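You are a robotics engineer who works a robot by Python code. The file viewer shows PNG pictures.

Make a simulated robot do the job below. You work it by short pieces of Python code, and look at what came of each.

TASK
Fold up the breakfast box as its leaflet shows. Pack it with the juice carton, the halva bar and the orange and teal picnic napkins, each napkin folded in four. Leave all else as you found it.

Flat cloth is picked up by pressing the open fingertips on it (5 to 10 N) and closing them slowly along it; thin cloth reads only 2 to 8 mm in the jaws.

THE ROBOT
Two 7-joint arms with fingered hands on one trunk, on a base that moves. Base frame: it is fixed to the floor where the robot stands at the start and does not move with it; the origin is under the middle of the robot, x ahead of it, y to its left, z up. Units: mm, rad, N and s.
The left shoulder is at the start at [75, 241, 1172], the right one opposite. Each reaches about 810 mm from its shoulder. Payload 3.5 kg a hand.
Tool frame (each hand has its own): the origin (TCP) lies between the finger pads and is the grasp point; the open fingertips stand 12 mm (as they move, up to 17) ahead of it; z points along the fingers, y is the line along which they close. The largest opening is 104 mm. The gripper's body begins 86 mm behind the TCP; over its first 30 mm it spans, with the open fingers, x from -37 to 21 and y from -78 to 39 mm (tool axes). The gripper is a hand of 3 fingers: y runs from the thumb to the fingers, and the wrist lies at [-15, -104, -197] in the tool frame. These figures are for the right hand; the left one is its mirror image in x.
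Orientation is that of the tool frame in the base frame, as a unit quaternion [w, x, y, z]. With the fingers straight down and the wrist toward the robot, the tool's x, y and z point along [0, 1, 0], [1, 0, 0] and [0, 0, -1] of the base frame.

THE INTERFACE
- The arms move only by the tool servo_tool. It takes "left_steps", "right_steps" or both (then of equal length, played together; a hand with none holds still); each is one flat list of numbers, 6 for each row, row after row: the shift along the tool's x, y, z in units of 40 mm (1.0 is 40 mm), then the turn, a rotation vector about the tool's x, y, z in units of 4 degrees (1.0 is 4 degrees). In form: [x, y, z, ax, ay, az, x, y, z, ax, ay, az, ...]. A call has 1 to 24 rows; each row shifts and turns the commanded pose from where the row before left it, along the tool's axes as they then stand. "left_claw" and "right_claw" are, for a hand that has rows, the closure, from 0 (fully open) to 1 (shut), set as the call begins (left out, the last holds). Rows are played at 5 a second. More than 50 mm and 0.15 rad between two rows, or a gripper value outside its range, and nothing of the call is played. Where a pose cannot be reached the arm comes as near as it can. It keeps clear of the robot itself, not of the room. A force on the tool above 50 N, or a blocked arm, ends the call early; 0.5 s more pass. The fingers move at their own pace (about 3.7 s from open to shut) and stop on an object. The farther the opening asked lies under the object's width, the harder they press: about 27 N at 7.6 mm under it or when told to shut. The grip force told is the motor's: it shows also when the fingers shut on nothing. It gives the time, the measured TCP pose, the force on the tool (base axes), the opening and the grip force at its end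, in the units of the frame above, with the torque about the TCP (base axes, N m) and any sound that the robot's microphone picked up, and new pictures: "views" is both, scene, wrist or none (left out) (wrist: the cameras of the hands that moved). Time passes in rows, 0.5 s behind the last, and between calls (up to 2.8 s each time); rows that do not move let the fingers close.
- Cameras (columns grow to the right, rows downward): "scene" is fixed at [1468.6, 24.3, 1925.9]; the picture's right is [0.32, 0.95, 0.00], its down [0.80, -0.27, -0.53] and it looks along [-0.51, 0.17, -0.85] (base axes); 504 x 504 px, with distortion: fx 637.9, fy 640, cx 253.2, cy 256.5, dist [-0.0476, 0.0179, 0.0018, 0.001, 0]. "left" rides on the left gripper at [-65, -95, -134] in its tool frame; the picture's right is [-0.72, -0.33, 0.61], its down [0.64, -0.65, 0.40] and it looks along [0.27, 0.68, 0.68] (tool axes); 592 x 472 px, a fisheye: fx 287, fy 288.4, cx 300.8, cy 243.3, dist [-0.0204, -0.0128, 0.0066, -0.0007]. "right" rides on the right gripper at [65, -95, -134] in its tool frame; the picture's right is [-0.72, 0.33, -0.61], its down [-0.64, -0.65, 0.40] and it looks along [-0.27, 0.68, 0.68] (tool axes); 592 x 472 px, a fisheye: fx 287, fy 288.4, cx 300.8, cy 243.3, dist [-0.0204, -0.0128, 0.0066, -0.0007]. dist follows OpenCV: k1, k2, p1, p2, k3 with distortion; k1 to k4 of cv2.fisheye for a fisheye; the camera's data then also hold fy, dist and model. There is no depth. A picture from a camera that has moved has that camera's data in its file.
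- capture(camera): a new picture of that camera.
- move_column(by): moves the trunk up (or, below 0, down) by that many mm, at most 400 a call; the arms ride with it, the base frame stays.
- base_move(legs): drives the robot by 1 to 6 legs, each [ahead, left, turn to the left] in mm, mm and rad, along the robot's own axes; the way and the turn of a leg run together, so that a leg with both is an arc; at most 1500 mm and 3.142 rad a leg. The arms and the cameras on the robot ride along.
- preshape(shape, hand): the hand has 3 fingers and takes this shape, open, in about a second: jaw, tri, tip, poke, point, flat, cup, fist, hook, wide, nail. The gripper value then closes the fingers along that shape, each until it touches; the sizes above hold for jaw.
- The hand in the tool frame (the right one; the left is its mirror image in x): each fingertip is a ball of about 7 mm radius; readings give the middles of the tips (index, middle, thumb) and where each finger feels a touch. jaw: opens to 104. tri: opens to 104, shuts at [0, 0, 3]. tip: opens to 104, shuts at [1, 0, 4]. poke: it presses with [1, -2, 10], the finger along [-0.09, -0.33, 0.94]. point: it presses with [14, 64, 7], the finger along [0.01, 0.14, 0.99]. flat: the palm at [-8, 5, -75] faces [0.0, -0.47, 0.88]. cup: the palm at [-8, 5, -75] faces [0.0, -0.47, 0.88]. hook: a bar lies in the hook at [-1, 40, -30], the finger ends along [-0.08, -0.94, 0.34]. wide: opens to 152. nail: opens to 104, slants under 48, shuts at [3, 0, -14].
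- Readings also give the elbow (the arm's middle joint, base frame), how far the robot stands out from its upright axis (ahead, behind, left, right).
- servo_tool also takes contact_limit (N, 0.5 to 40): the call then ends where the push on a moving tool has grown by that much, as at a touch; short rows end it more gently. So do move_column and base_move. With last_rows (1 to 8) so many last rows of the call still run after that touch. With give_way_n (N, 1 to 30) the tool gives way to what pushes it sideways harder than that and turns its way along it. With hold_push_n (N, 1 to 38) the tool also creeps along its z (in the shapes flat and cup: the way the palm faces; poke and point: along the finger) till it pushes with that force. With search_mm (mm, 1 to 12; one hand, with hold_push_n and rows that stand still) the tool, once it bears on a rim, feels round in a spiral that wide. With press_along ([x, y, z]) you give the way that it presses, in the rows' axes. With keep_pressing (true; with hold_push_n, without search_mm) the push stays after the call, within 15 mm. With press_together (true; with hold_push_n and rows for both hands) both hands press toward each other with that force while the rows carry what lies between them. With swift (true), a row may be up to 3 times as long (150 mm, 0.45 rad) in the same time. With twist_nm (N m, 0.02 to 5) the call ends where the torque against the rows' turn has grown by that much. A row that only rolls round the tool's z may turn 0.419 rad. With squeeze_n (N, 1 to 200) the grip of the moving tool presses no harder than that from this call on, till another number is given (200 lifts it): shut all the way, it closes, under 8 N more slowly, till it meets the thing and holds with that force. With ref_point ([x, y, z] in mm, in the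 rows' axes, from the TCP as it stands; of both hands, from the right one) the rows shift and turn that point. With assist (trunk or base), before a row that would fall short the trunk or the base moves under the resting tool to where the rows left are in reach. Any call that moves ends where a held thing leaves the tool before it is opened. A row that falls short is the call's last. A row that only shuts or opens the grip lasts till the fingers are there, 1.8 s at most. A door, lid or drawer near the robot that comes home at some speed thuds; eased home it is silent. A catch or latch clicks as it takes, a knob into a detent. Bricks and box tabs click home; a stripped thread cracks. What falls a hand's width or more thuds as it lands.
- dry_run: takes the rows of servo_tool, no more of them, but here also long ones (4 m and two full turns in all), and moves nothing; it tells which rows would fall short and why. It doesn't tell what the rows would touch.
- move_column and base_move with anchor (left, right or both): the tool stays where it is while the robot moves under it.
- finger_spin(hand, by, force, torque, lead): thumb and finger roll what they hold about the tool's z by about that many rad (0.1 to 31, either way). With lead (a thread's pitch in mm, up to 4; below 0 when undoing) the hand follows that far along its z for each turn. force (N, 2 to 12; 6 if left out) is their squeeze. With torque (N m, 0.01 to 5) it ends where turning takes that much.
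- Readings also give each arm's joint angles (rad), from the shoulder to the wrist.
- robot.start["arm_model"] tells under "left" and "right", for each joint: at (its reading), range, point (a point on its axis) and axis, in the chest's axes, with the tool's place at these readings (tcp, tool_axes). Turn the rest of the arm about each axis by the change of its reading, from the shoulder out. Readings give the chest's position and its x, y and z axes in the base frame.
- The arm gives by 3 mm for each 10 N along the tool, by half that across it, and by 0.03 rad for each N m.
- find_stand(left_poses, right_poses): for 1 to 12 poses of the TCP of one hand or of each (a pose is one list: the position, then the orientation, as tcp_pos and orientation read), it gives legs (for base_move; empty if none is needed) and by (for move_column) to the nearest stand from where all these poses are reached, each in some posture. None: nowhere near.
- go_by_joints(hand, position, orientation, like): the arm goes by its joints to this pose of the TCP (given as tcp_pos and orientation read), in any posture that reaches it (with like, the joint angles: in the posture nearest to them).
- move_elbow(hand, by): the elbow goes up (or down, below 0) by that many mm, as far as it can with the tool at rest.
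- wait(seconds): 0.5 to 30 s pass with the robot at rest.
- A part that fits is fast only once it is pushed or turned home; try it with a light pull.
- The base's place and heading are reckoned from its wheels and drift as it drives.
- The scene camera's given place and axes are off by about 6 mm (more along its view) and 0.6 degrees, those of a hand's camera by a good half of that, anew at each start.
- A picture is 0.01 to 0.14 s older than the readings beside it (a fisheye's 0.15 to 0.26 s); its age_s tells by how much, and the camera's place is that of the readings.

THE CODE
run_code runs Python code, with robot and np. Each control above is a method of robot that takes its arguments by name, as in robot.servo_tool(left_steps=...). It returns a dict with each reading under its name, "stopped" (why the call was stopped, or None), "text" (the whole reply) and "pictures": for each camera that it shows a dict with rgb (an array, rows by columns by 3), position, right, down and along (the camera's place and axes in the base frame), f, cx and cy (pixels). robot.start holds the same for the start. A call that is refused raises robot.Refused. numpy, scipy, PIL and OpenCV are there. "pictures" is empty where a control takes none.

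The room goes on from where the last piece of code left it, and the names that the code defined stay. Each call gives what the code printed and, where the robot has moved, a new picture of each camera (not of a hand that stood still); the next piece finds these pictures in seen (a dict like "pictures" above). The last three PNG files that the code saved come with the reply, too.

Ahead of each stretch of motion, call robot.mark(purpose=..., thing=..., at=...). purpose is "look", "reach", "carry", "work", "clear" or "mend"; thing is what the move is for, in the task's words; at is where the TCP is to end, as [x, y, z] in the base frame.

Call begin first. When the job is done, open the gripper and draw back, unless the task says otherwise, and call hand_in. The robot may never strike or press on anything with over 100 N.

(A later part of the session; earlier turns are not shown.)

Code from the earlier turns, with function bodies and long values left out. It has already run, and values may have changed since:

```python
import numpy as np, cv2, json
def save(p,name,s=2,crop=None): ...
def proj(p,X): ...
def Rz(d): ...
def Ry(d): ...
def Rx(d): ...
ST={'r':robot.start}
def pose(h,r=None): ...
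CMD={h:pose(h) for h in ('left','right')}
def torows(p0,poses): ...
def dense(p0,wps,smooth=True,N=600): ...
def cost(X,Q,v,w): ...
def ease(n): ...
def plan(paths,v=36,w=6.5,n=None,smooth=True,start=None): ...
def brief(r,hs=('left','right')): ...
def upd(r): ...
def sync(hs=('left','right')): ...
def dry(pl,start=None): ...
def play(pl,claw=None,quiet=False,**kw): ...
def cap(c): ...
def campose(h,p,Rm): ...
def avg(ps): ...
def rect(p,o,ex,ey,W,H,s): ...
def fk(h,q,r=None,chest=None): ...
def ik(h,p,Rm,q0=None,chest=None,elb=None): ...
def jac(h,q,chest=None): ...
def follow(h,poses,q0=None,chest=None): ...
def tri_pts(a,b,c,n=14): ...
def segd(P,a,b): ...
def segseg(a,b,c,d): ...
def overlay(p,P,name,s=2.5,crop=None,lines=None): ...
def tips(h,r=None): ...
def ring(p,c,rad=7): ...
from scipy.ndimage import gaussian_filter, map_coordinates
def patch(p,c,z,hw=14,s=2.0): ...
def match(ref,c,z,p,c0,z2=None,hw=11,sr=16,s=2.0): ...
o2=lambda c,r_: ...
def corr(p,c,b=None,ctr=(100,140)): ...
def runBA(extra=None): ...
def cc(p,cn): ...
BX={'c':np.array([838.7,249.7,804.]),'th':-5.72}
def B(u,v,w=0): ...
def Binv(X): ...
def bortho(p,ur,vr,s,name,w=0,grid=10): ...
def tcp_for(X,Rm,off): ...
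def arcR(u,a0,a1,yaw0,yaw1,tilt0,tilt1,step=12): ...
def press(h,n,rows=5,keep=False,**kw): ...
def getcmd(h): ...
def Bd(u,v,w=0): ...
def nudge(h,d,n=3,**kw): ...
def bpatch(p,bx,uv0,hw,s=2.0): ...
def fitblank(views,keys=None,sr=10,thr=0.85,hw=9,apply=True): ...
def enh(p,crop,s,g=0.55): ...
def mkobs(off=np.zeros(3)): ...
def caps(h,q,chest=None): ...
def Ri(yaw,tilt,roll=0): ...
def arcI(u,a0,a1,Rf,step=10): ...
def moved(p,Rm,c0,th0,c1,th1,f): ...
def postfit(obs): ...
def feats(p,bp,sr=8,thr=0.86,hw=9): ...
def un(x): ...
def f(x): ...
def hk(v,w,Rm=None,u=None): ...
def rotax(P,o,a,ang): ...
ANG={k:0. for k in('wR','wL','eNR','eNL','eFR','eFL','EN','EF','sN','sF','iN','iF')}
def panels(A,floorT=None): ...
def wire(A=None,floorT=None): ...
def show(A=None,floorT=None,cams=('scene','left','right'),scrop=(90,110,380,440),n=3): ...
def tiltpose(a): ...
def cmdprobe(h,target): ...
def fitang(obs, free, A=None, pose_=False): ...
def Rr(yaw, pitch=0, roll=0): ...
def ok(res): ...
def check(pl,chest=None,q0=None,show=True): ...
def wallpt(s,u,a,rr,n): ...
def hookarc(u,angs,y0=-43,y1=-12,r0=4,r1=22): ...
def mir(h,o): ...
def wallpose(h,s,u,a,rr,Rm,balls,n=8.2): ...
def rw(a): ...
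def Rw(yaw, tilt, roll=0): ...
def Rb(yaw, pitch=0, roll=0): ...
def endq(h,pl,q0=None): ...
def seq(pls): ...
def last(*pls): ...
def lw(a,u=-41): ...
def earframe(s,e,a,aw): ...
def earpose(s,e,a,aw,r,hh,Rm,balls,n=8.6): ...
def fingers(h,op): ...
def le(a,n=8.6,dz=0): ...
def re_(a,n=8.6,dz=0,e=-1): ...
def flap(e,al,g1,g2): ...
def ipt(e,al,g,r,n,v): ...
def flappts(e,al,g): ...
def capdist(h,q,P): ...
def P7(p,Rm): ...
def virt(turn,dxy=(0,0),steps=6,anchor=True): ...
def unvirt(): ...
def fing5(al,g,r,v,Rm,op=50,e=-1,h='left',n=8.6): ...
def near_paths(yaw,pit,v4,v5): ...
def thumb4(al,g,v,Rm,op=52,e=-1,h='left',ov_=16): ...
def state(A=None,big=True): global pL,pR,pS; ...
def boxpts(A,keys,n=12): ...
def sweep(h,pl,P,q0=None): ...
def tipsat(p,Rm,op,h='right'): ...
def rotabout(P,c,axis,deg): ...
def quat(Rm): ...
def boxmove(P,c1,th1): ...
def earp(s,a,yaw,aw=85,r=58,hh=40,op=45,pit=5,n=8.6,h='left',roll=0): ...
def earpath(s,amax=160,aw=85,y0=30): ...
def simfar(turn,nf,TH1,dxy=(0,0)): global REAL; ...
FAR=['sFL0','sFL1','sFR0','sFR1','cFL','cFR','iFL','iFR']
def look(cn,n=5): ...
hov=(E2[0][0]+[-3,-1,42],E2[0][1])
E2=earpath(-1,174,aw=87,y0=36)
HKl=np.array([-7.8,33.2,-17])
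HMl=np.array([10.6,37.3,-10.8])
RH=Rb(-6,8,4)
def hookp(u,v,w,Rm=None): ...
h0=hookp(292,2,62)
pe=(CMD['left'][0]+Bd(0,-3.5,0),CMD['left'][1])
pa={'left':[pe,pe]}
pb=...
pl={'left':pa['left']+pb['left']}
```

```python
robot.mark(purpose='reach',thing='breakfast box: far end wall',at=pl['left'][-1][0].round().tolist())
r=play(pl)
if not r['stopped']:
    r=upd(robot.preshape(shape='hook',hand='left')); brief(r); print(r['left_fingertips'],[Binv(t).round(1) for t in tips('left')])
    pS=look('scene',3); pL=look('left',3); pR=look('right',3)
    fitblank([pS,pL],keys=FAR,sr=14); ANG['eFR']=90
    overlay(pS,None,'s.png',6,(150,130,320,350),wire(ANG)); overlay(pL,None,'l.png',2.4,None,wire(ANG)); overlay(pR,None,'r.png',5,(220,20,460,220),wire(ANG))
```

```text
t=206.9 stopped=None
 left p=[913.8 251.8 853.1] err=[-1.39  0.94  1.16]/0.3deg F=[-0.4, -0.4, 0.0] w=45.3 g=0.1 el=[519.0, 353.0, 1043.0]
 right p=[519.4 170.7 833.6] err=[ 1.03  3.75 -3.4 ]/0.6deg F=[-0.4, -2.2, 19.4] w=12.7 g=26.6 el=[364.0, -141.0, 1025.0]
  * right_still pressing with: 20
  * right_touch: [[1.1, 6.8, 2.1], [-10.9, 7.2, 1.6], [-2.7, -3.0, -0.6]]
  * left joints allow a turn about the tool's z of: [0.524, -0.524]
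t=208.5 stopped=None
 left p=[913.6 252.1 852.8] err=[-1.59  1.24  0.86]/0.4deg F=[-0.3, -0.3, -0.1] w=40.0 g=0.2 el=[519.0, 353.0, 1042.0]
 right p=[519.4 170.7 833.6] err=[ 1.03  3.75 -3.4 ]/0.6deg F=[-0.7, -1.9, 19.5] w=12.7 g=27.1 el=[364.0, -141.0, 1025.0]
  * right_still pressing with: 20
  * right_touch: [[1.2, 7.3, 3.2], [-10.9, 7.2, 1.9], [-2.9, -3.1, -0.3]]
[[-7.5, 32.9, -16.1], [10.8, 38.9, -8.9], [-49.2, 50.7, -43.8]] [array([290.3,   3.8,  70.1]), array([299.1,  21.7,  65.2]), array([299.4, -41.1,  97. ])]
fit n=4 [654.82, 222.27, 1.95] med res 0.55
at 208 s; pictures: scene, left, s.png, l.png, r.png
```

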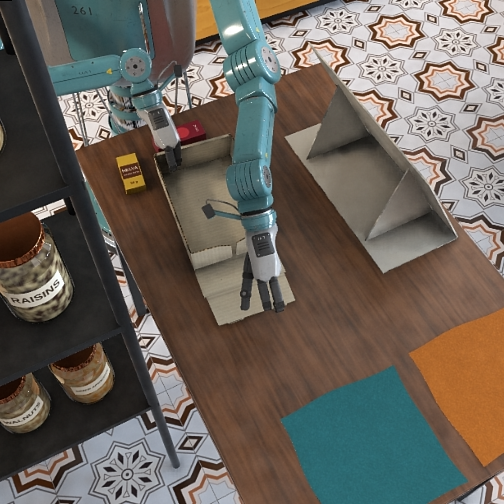

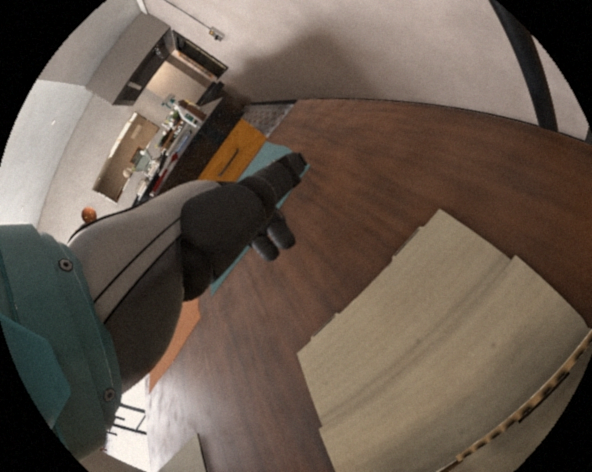

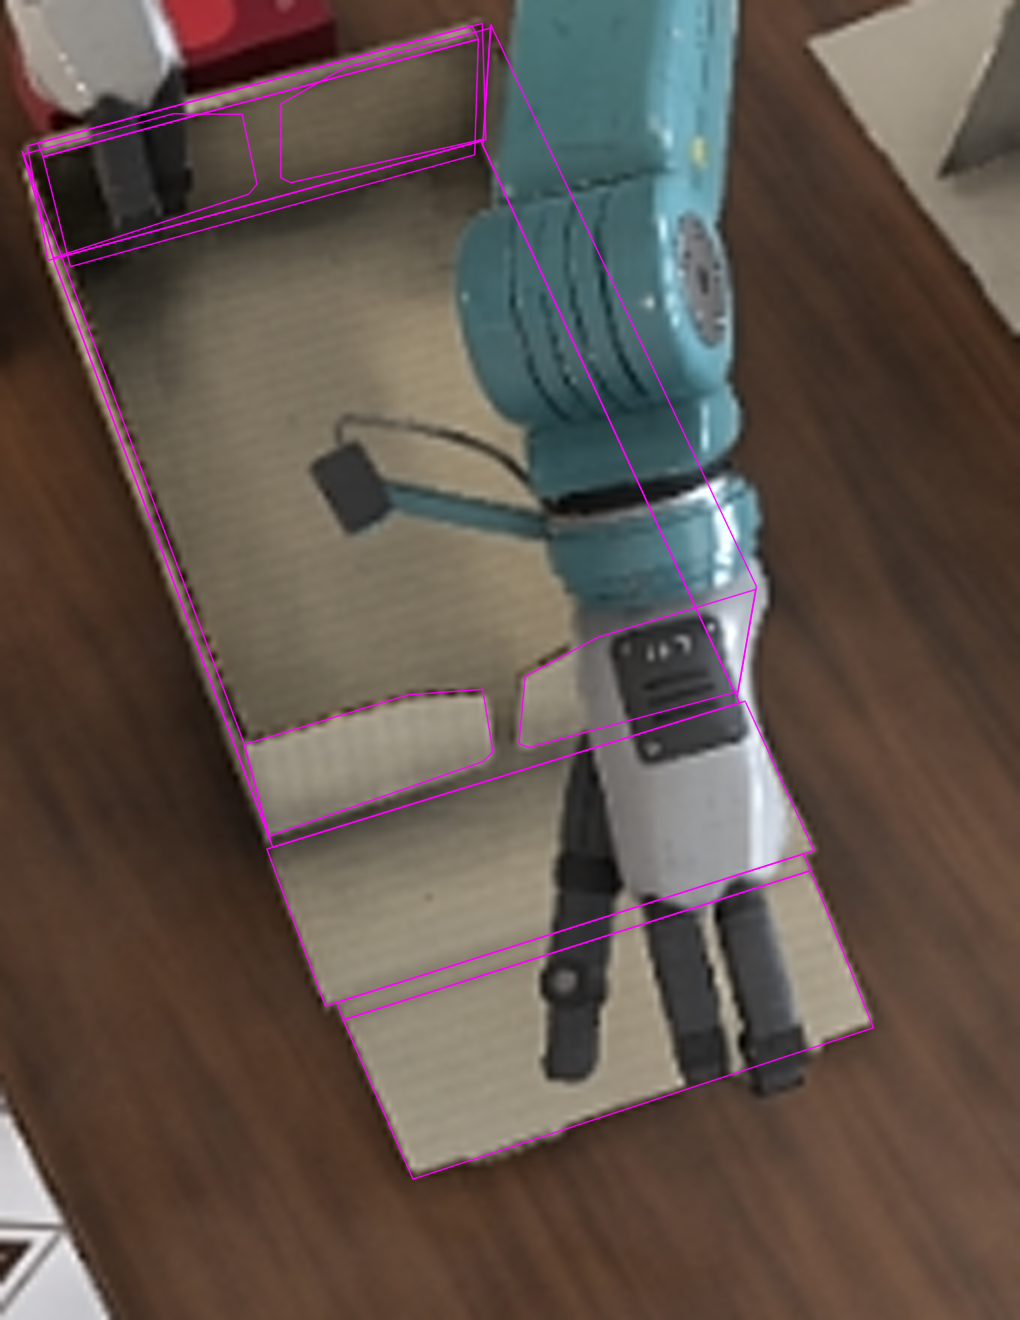

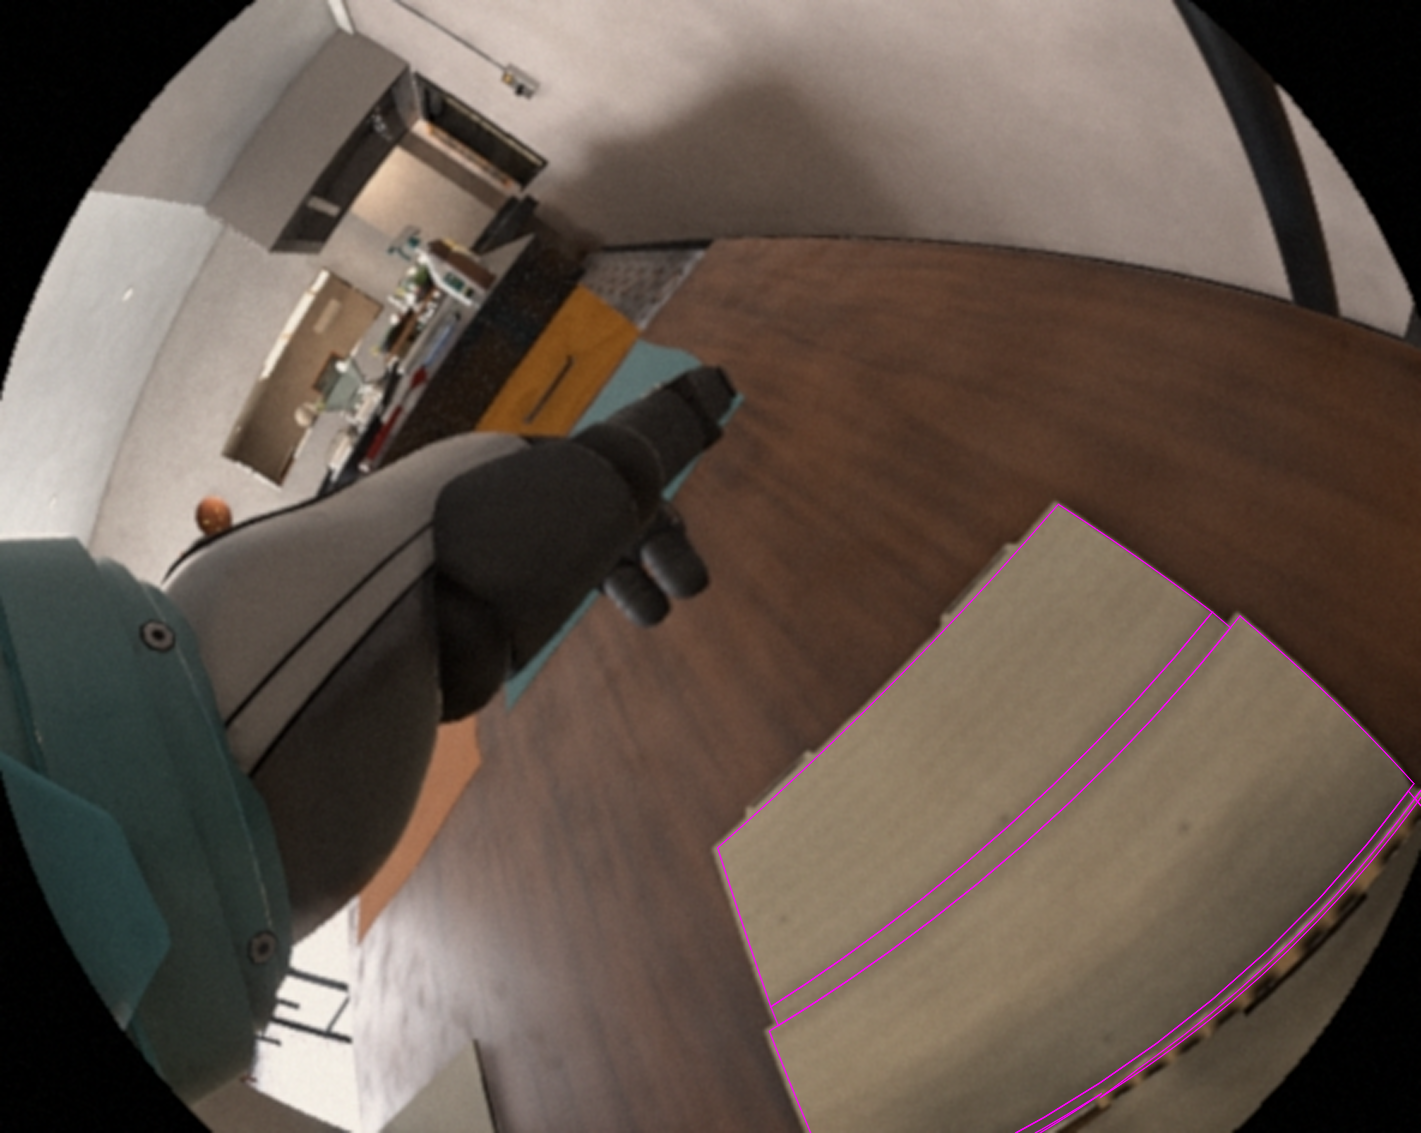

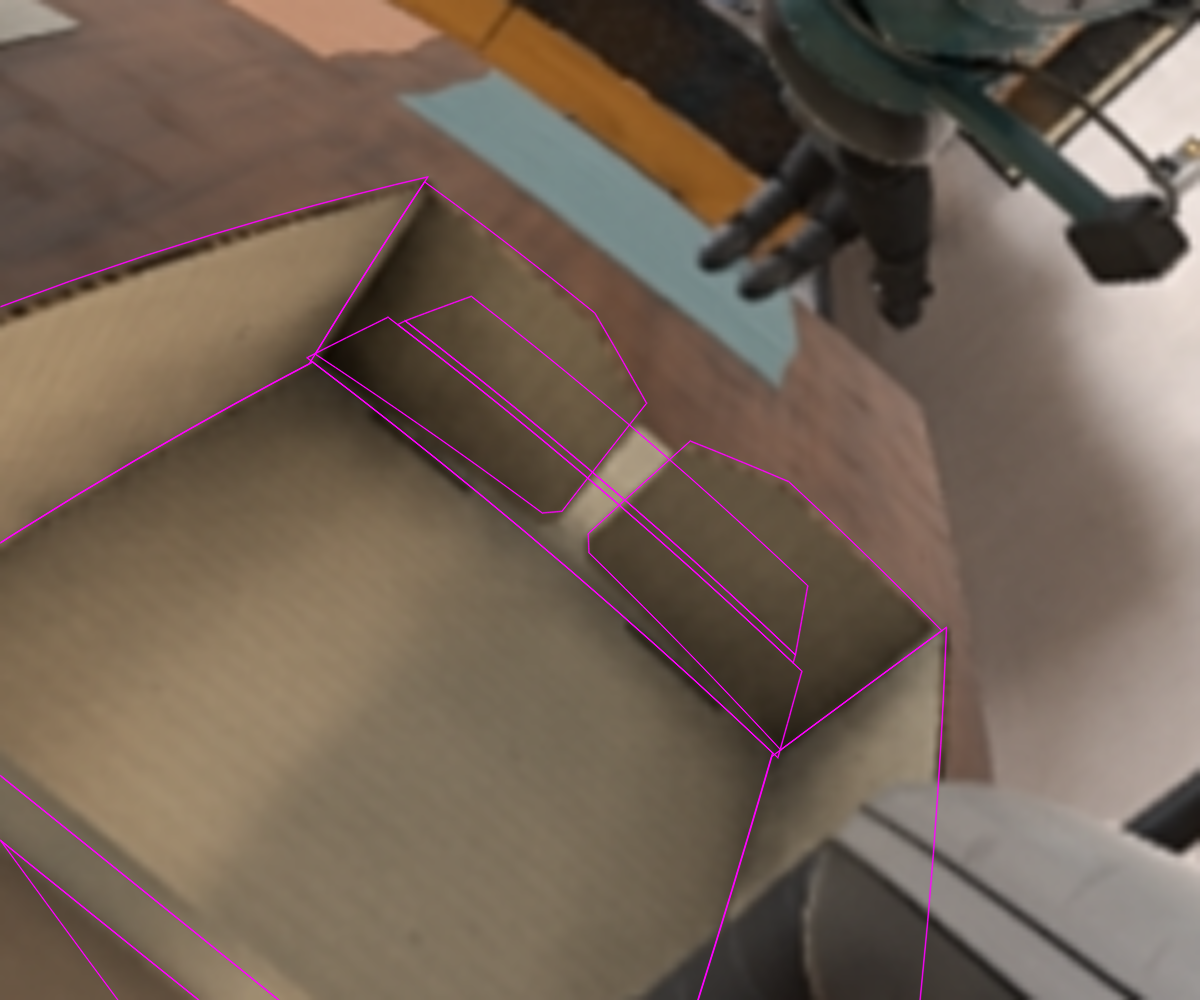

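```python
BX['c'][:2]=[654.3,221.8]; BX['th']=2.2
getcmd('right'); PRlev=CMD['right']; print(PRlev[0])
axv=-(B(0,1,0)-B(0,0,0))
def tiltT(t):
    return lambda X:rotax(X,np.array([-139.5,0,-2.8]),[0,-1,0],t)
def edgefit(p,A,keys,var,vals,floorT=None):
    g=gaussian_filter(p['rgb'].astype(np.float32).mean(2),0.8); gy,gx=np.gradient(g); sc=[]
    for v in vals:
        A2=dict(A); T=floorT
        if var=='tilt': T=tiltT(v)
        else: A2[var]=v
        Pn=panels(A2,T); s=0
        for k,es in keys.items():
            V=Pn[k]
            for i in es:
                a,b=V[i],V[(i+1)%len(V)]; uv=proj(p,a+(b-a)*np.linspace(.05,.95,30)[:,None])
                d=np.gradient(uv,axis=0); n=np.c_[-d[:,1],d[:,0]]; n/=np.linalg.norm(n,axis=1)[:,None]+1e-9
                s+=abs((map_coordinates(gx,uv[:,::-1].T,order=1)*n[:,0]+map_coordinates(gy,uv[:,::-1].T,order=1)*n[:,1]).mean())
        sc.append(s)
    i=int(np.argmax(sc)); return vals[i],round(sc[i],1)
P1=rotabout((PRlev[0]+Bd(-5.5,0,0),PRlev[1]),PRlev[0]+Bd(-5.5,0,0),axv,4)
pl=plan({'right':[P1]},n=5)
robot.mark(purpose='work',thing='breakfast box: tip its far end up',at=(np.array(ST['r']['right_tcp_pos'])+Bd(-5.5,0,0)).round().tolist())
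r=play(pl,hold_push_n=18,keep_pressing=True); print(r['right_wrist_torque'],r['right_fingertips'])
pS=look('scene',3); pL=look('left',3); pR=look('right',3)
t,sc=edgefit(pL,ANG,{'iF':[0,1,2]},'tilt',np.arange(0,10,.1)); print('tilt',t,sc)
overlay(pS,None,'s.png',5,(150,130,320,350),wire(ANG,tiltT(t))); overlay(pL,None,'l.png',2.4,None,wire(ANG,tiltT(t))); overlay(pR,None,'r.png',2.4,None,wire(ANG,tiltT(t)))
```

```text
[518.33 169.21 824.17]
t=209.7 stopped=None
 left p=[914.1 252.2 852.5] err=[-1.09  1.34  0.56]/0.3deg F=[-0.2, -0.5, 0.1] w=40.0 g=0.2 el=[519.0, 353.0, 1042.0]
 right p=[516.4 170.5 833.5] err=[3.57 1.5  9.33]/0.8deg F=[4.7, 0.7, 17.7] w=12.4 g=26.6 el=[361.0, -145.0, 1020.0]
  * right_still pressing with: 18
  * right_touch: [[1.6, 8.2, 2.1], [-11.5, 7.4, 1.7], [-1.9, -1.4, -0.2]]
  * right joints allow a turn about the tool's z of: [1.047, -1.222]
[-0.04, -0.06, 0.03] [[2.1, 11.1, 1.5], [-10.9, 11.3, 1.8], [-1.7, -7.8, 0.1]]
tilt 2.4000000000000004 59.8
at 210 s; pictures: scene, right, s.png, l.png, r.png
```

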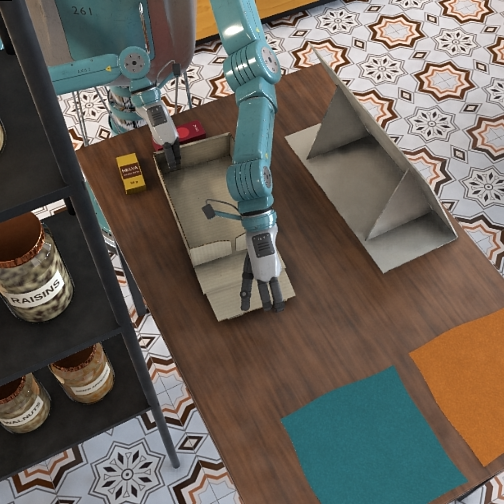

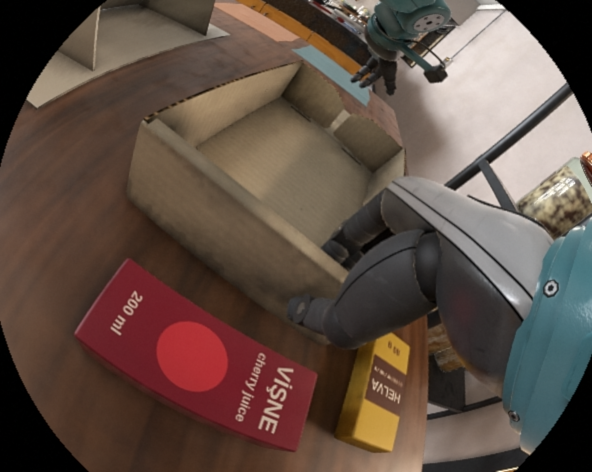

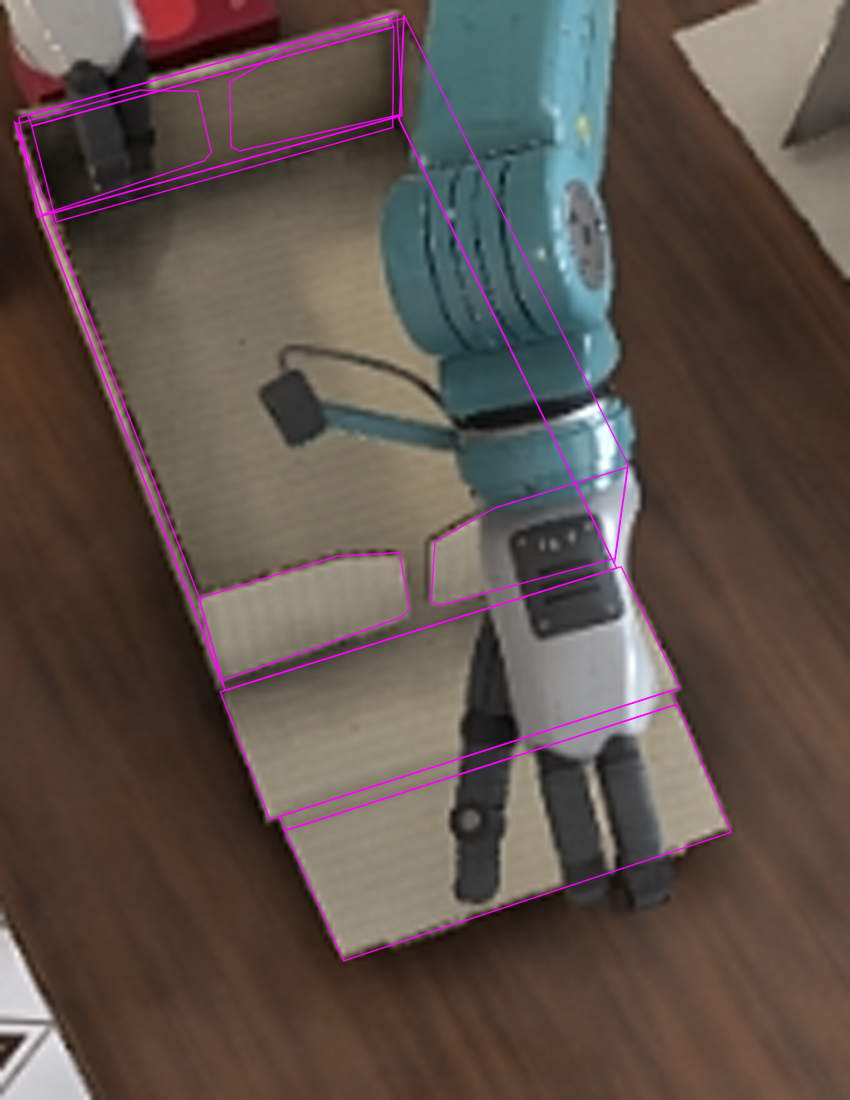

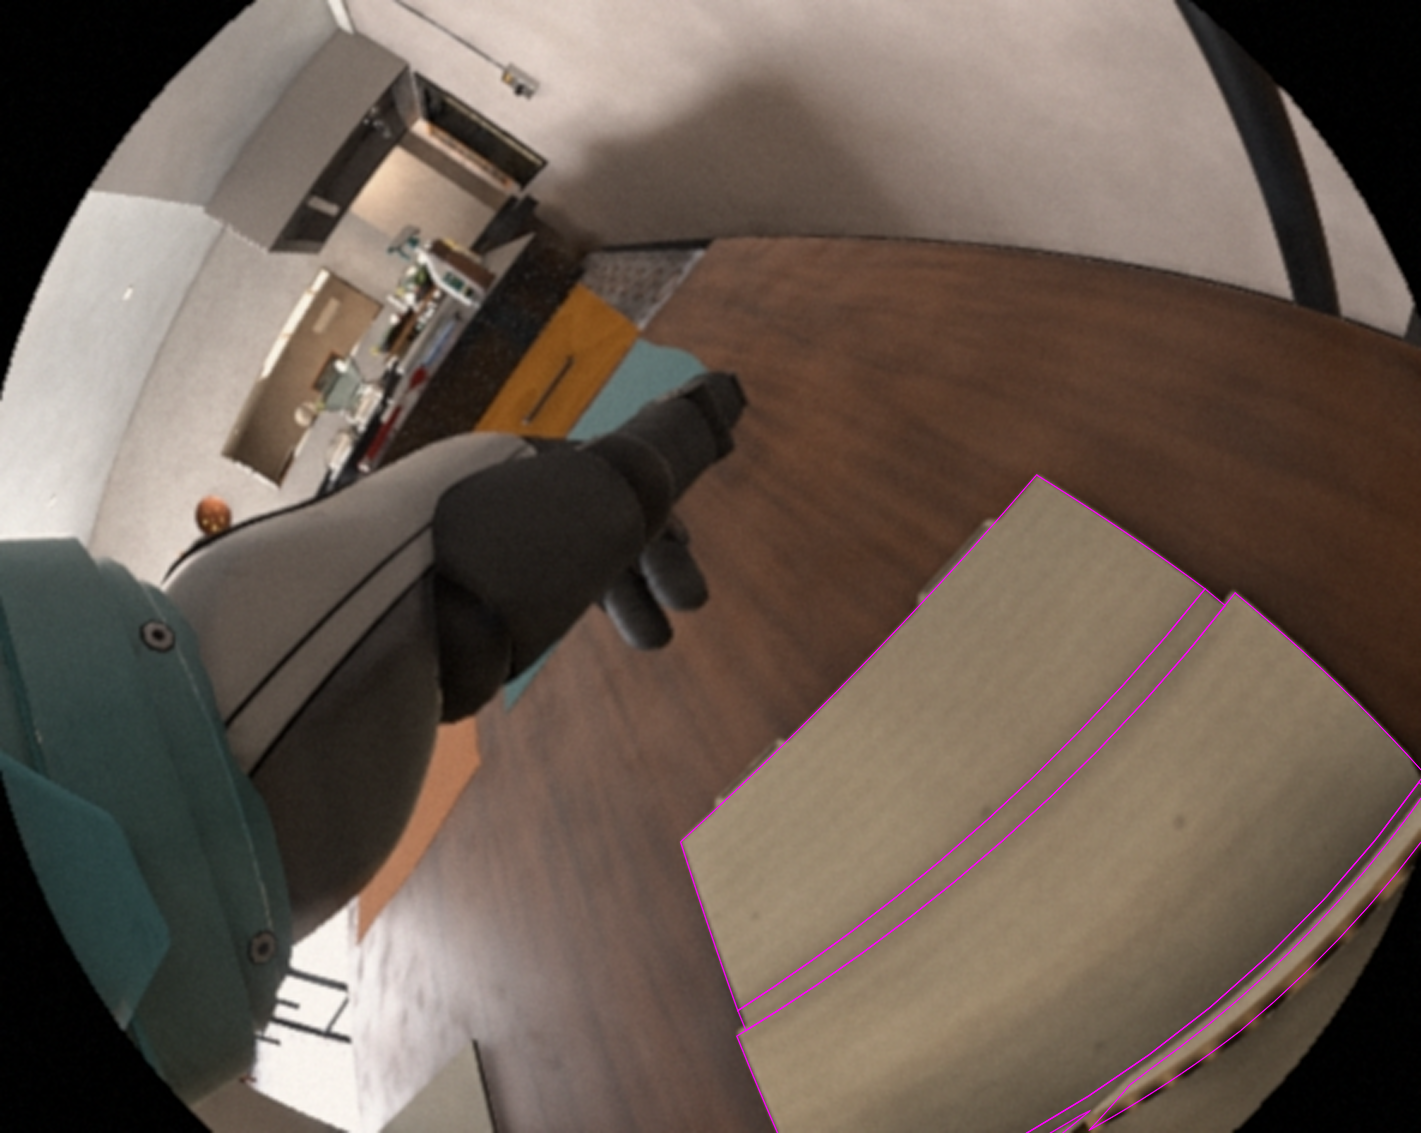

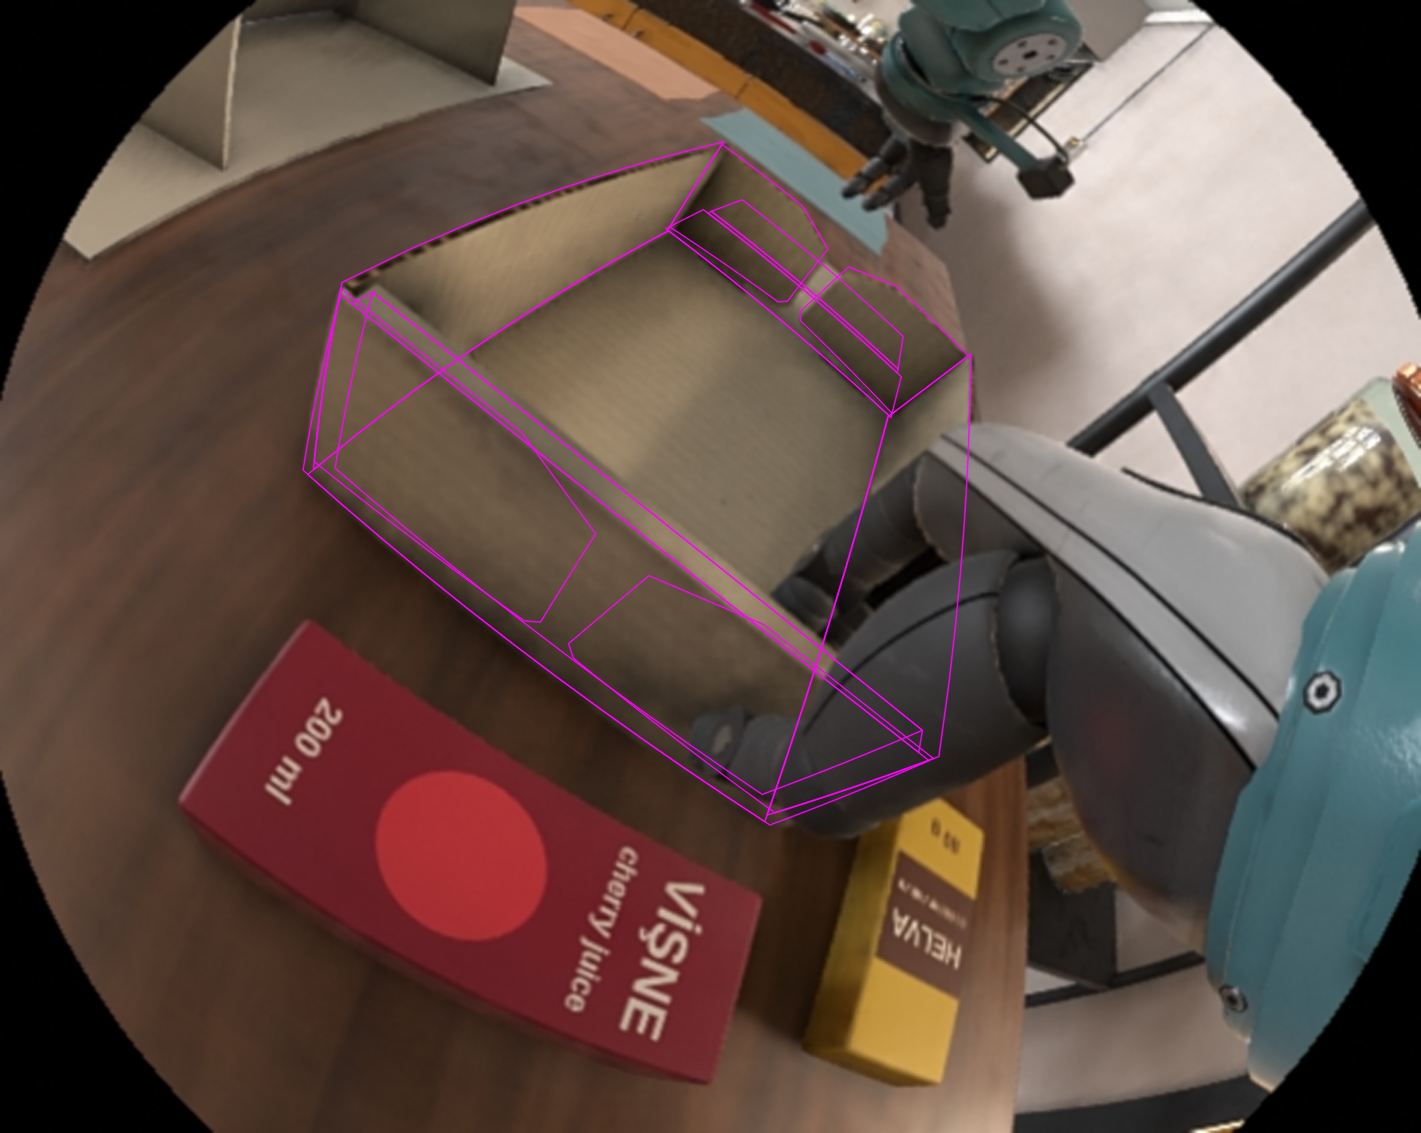

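```python
print(r['left_fingertips'])
Pc=CMD['right']; P1=rotabout((Pc[0]+Bd(-2.6,0,0),Pc[1]),Pc[0]+Bd(-2.6,0,0),axv,2.5)
pl=plan({'right':[P1]},n=3)
r=play(pl,hold_push_n=18,keep_pressing=True); print(r['right_wrist_torque'],r['right_fingertips'],r['left_fingertips'])
pS=look('scene',3); pL=look('left',3)
t,sc=edgefit(pL,ANG,{'iF':[0,1,2]},'tilt',np.arange(0,12,.1)); print('tilt',t,sc, edgefit(pS,ANG,{'iF':[0,1],'EF':[0]},'tilt',np.arange(0,12,.1)))
print([Binv(x).round(1) for x in panels(ANG,tiltT(t))['iF']],[Binv(x).round(1) for x in tips('left')])
overlay(pS,None,'s.png',5,(150,130,320,350),wire(ANG,tiltT(t))); overlay(pL,None,'l.png',2.4,None,wire(ANG,tiltT(t)))
```

```text
[[-7.5, 32.9, -16.6], [11.0, 37.1, -9.5], [-48.6, 48.0, -40.7]]
t=210.7 stopped=None
 left p=[914.  252.3 852.4] err=[-1.19  1.44  0.46]/0.3deg F=[-0.1, -0.4, -0.1] w=40.0 g=0.2 el=[519.0, 353.0, 1042.0]
 right p=[513.6 170.3 833.4] err=[3.37 1.4  9.23]/1.0deg F=[4.5, 0.7, 18.1] w=12.4 g=26.7 el=[359.0, -147.0, 1017.0]
  * right_still pressing with: 18
  * right_touch: [[1.0, 7.7, 1.7], [-11.4, 7.5, 2.5], [-2.2, -2.3, -0.5]]
  * right joints allow a turn about the tool's z of: [1.047, -1.222]
[0.01, -0.09, 0.06] [[2.1, 11.1, 1.5], [-10.9, 11.3, 1.8], [-2.4, -6.3, -0.5]] [[-7.5, 32.9, -16.6], [11.0, 37.1, -9.5], [-48.6, 48.0, -40.7]]
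tilt 5.6000000000000005 38.1 (np.float64(6.2), np.float64(70.9))
[array([208.2, -84. ,  32.7]), array([271.4, -81. ,  38.9]), array([271.4,  81. ,  38.9]), array([208.2,  84. ,  32.7])] [array([290. ,   9. ,  70.2]), array([296.8,  27.4,  65. ]), array([297.8, -34.6,  93.3])]
at 211 s; pictures: scene, s.png, l.png
```

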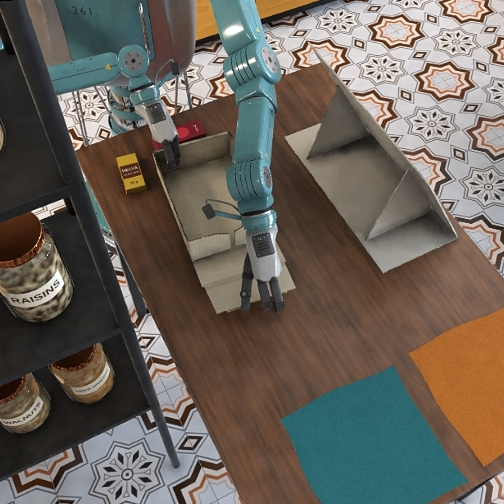

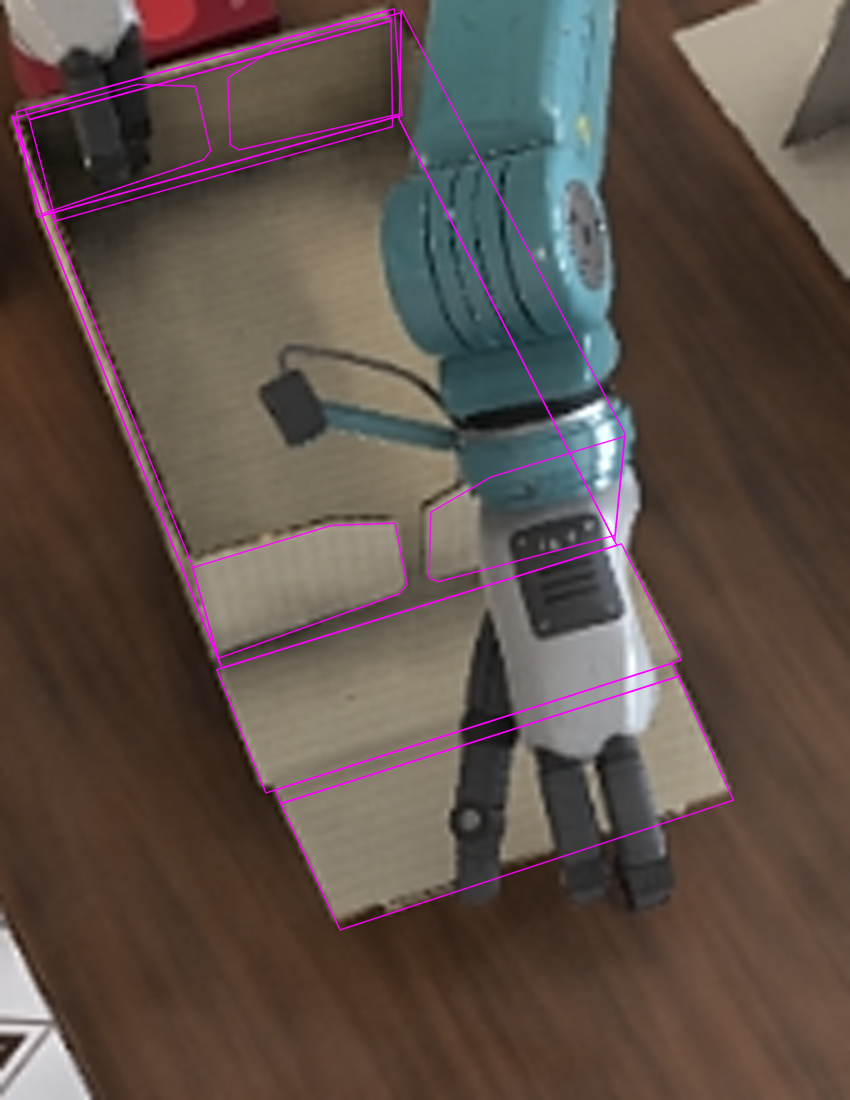

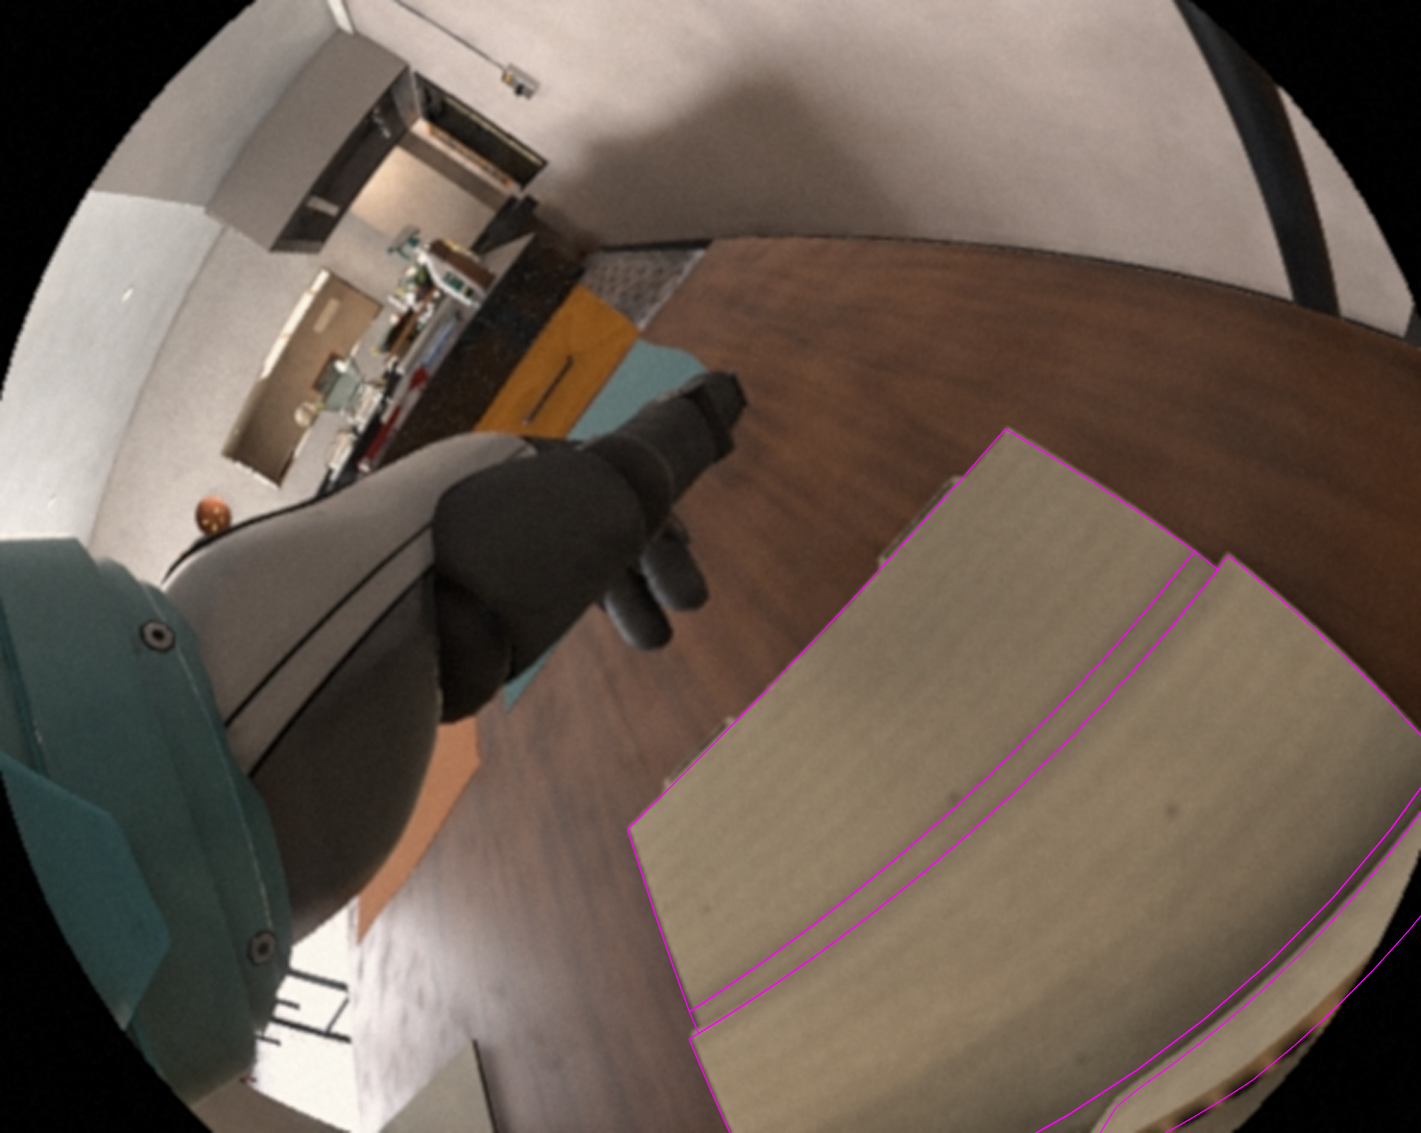

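```python
BX['c']=B(-1,0,0)
TT=tiltT(5.9)
def boxptsT(A,keys,T=None):
    Pn=panels(A,T); out=[]
    for k in keys:
        V=Pn[k]
        for i in range(len(V)):
            a,b=V[i],V[(i+1)%len(V)]; out.append(a+(b-a)*np.linspace(0,1,max(2,int(np.linalg.norm(b-a)/4)))[:,None])
    return np.concatenate(out)
OBp=boxptsT(ANG,['wL','wR','eFL','eFR'],TT)
RH=Rb(-5,6,1)
pa=plan({'left':[hookp(289,6,42),hookp(284,5,24),hookp(272,4,21.5),hookp(259,4,23),hookp(257,4,31)]},v=14,w=3)
seq([pa]); print(seq.good)
for (p,Rm),d in zip(pa['left'],sweep('left',pa,OBp)): print(Binv(p+Rm@HKl).round(1),Binv(p+Rm@HMl).round(1),d)
```

```text
left n 8 err 0.0 {'stand': (63, 'up', 7), 'shelf': (200, 'cam', 0), 'table': (106, 'cam', 5)} el [ 498.06  372.72 1007.78] q [1.03, 0.38, -0.55, 0.91, 0.29, -0.95, 0.52] margin 0.51
 arms apart (93, 'up', 'cam', 4)
True
[292.1   6.9  64.8] [298.6  25.1  60.2] {'up': 126, 'fore': 90, 'wr': 74, 'cam': 53, 'hand': 91, 'fing': 154, 'th': 63}
[291.1   6.6  54.3] [297.5  24.7  49.2] {'up': 127, 'fore': 82, 'wr': 67, 'cam': 46, 'hand': 85, 'fing': 152, 'th': 63}
[288.9   6.   41.6] [295.2  24.   36.2] {'up': 125, 'fore': 71, 'wr': 57, 'cam': 36, 'hand': 77, 'fing': 149, 'th': 60}
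[286.5   5.4  29.1] [292.8  23.4  23.6] {'up': 122, 'fore': 58, 'wr': 45, 'cam': 23, 'hand': 68, 'fing': 145, 'th': 56}
[277.3   4.3  22. ] [283.6  22.3  16.6] {'up': 110, 'fore': 51, 'wr': 34, 'cam': 14, 'hand': 57, 'fing': 135, 'th': 45}
[264.5   4.   21.9] [270.9  22.   16.5] {'up': 101, 'fore': 52, 'wr': 26, 'cam': 14, 'hand': 46, 'fing': 123, 'th': 32}
[257.5   4.   26.5] [263.8  22.   21.1] {'up': 100, 'fore': 58, 'wr': 27, 'cam': 21, 'hand': 43, 'fing': 116, 'th': 27}
[257.   4.  31.] [263.3  22.   25.6] {'up': 100, 'fore': 62, 'wr': 31, 'cam': 25, 'hand': 46, 'fing': 116, 'th': 28}
at 211 s; pictures: none, as the robot has not moved
```

```python
robot.mark(purpose='reach',thing='breakfast box: under the far flap',at=pa['left'][-1][0].round().tolist())
r=play(pa)
if not r['stopped']:
    Pc=CMD['right']; p_=Pc[0]+Bd(9.5,0,0); P1=rotabout((p_,Pc[1]),p_,axv,-8.5)
    pl=plan({'right':[P1]},n=6)
    robot.mark(purpose='work',thing='breakfast box: set it level and hold it down',at=(np.array(r['right_tcp_pos'])+Bd(7,0,0)).round().tolist())
    r=play(pl,hold_push_n=21,keep_pressing=True); print(r['right_wrist_torque'],r['right_fingertips'])
    pS=look('scene',3); pL=look('left',3); pR=look('right',3)
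    print([Binv(x).round(1) for x in tips('left')])
    ANG.update(EF=13,sF=6,iF=6)
    overlay(pS,None,'s.png',5,(150,130,320,350),wire(ANG)); overlay(pL,None,'l.png',2.4,None,wire(ANG)); overlay(pR,None,'r.png',2.4,None,wire(ANG))
```

```text
t=212.7 stopped=None
 left p=[879.5 247.8 814.9] err=[0.35 2.5  1.34]/0.4deg F=[4.7, -0.1, 0.1] w=40.0 g=0.0 el=[497.0, 374.0, 1006.0]
 right p=[512.7 170.2 833.3] err=[2.47 1.3  9.13]/1.0deg F=[2.1, -0.4, 18.8] w=12.4 g=27.1 el=[359.0, -147.0, 1016.0]
  * left_touch: [[-10.0, 46.9, -30.0], None, [-55.4, 49.9, -33.1]]
  * right_still pressing with: 18
  * right_touch: [[1.2, 7.3, 1.7], [-10.6, 8.1, 2.5], [-1.3, -2.8, -0.2]]
  * left joints allow a turn about the tool's z of: [0.698, -0.698]
t=214.5 stopped=None
 left p=[877.7 246.5 813.9] err=[-1.45  1.2   0.34]/0.2deg F=[0.9, 0.2, -1.2] w=39.7 g=0.0 el=[497.0, 374.0, 1005.0]
 right p=[518.7 170.7 833.4] err=[-1.03  1.43  9.23]/0.5deg F=[-7.4, -3.6, 21.6] w=12.4 g=27.1 el=[364.0, -139.0, 1024.0]
  * left_touch: [[-10.3, 42.6, -28.5], None, None]
  * right_still pressing with: 21
  * right_touch: [[1.0, 5.6, 1.7], [-10.2, 6.2, 1.7], [-1.8, -4.9, 1.7]]
  * right joints allow a turn about the tool's z of: [0.873, -2.269]
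[0.03, -0.06, 0.02] [[1.5, 8.5, 2.5], [-10.6, 10.3, 1.4], [-2.0, -7.7, 0.9]]
[array([254. ,   5.1,  31.1]), array([261.8,  23.7,  24.8]), array([263.8, -37.1,  56.4])]
at 214 s; pictures: scene, right, left, s.png, l.png, r.png
```

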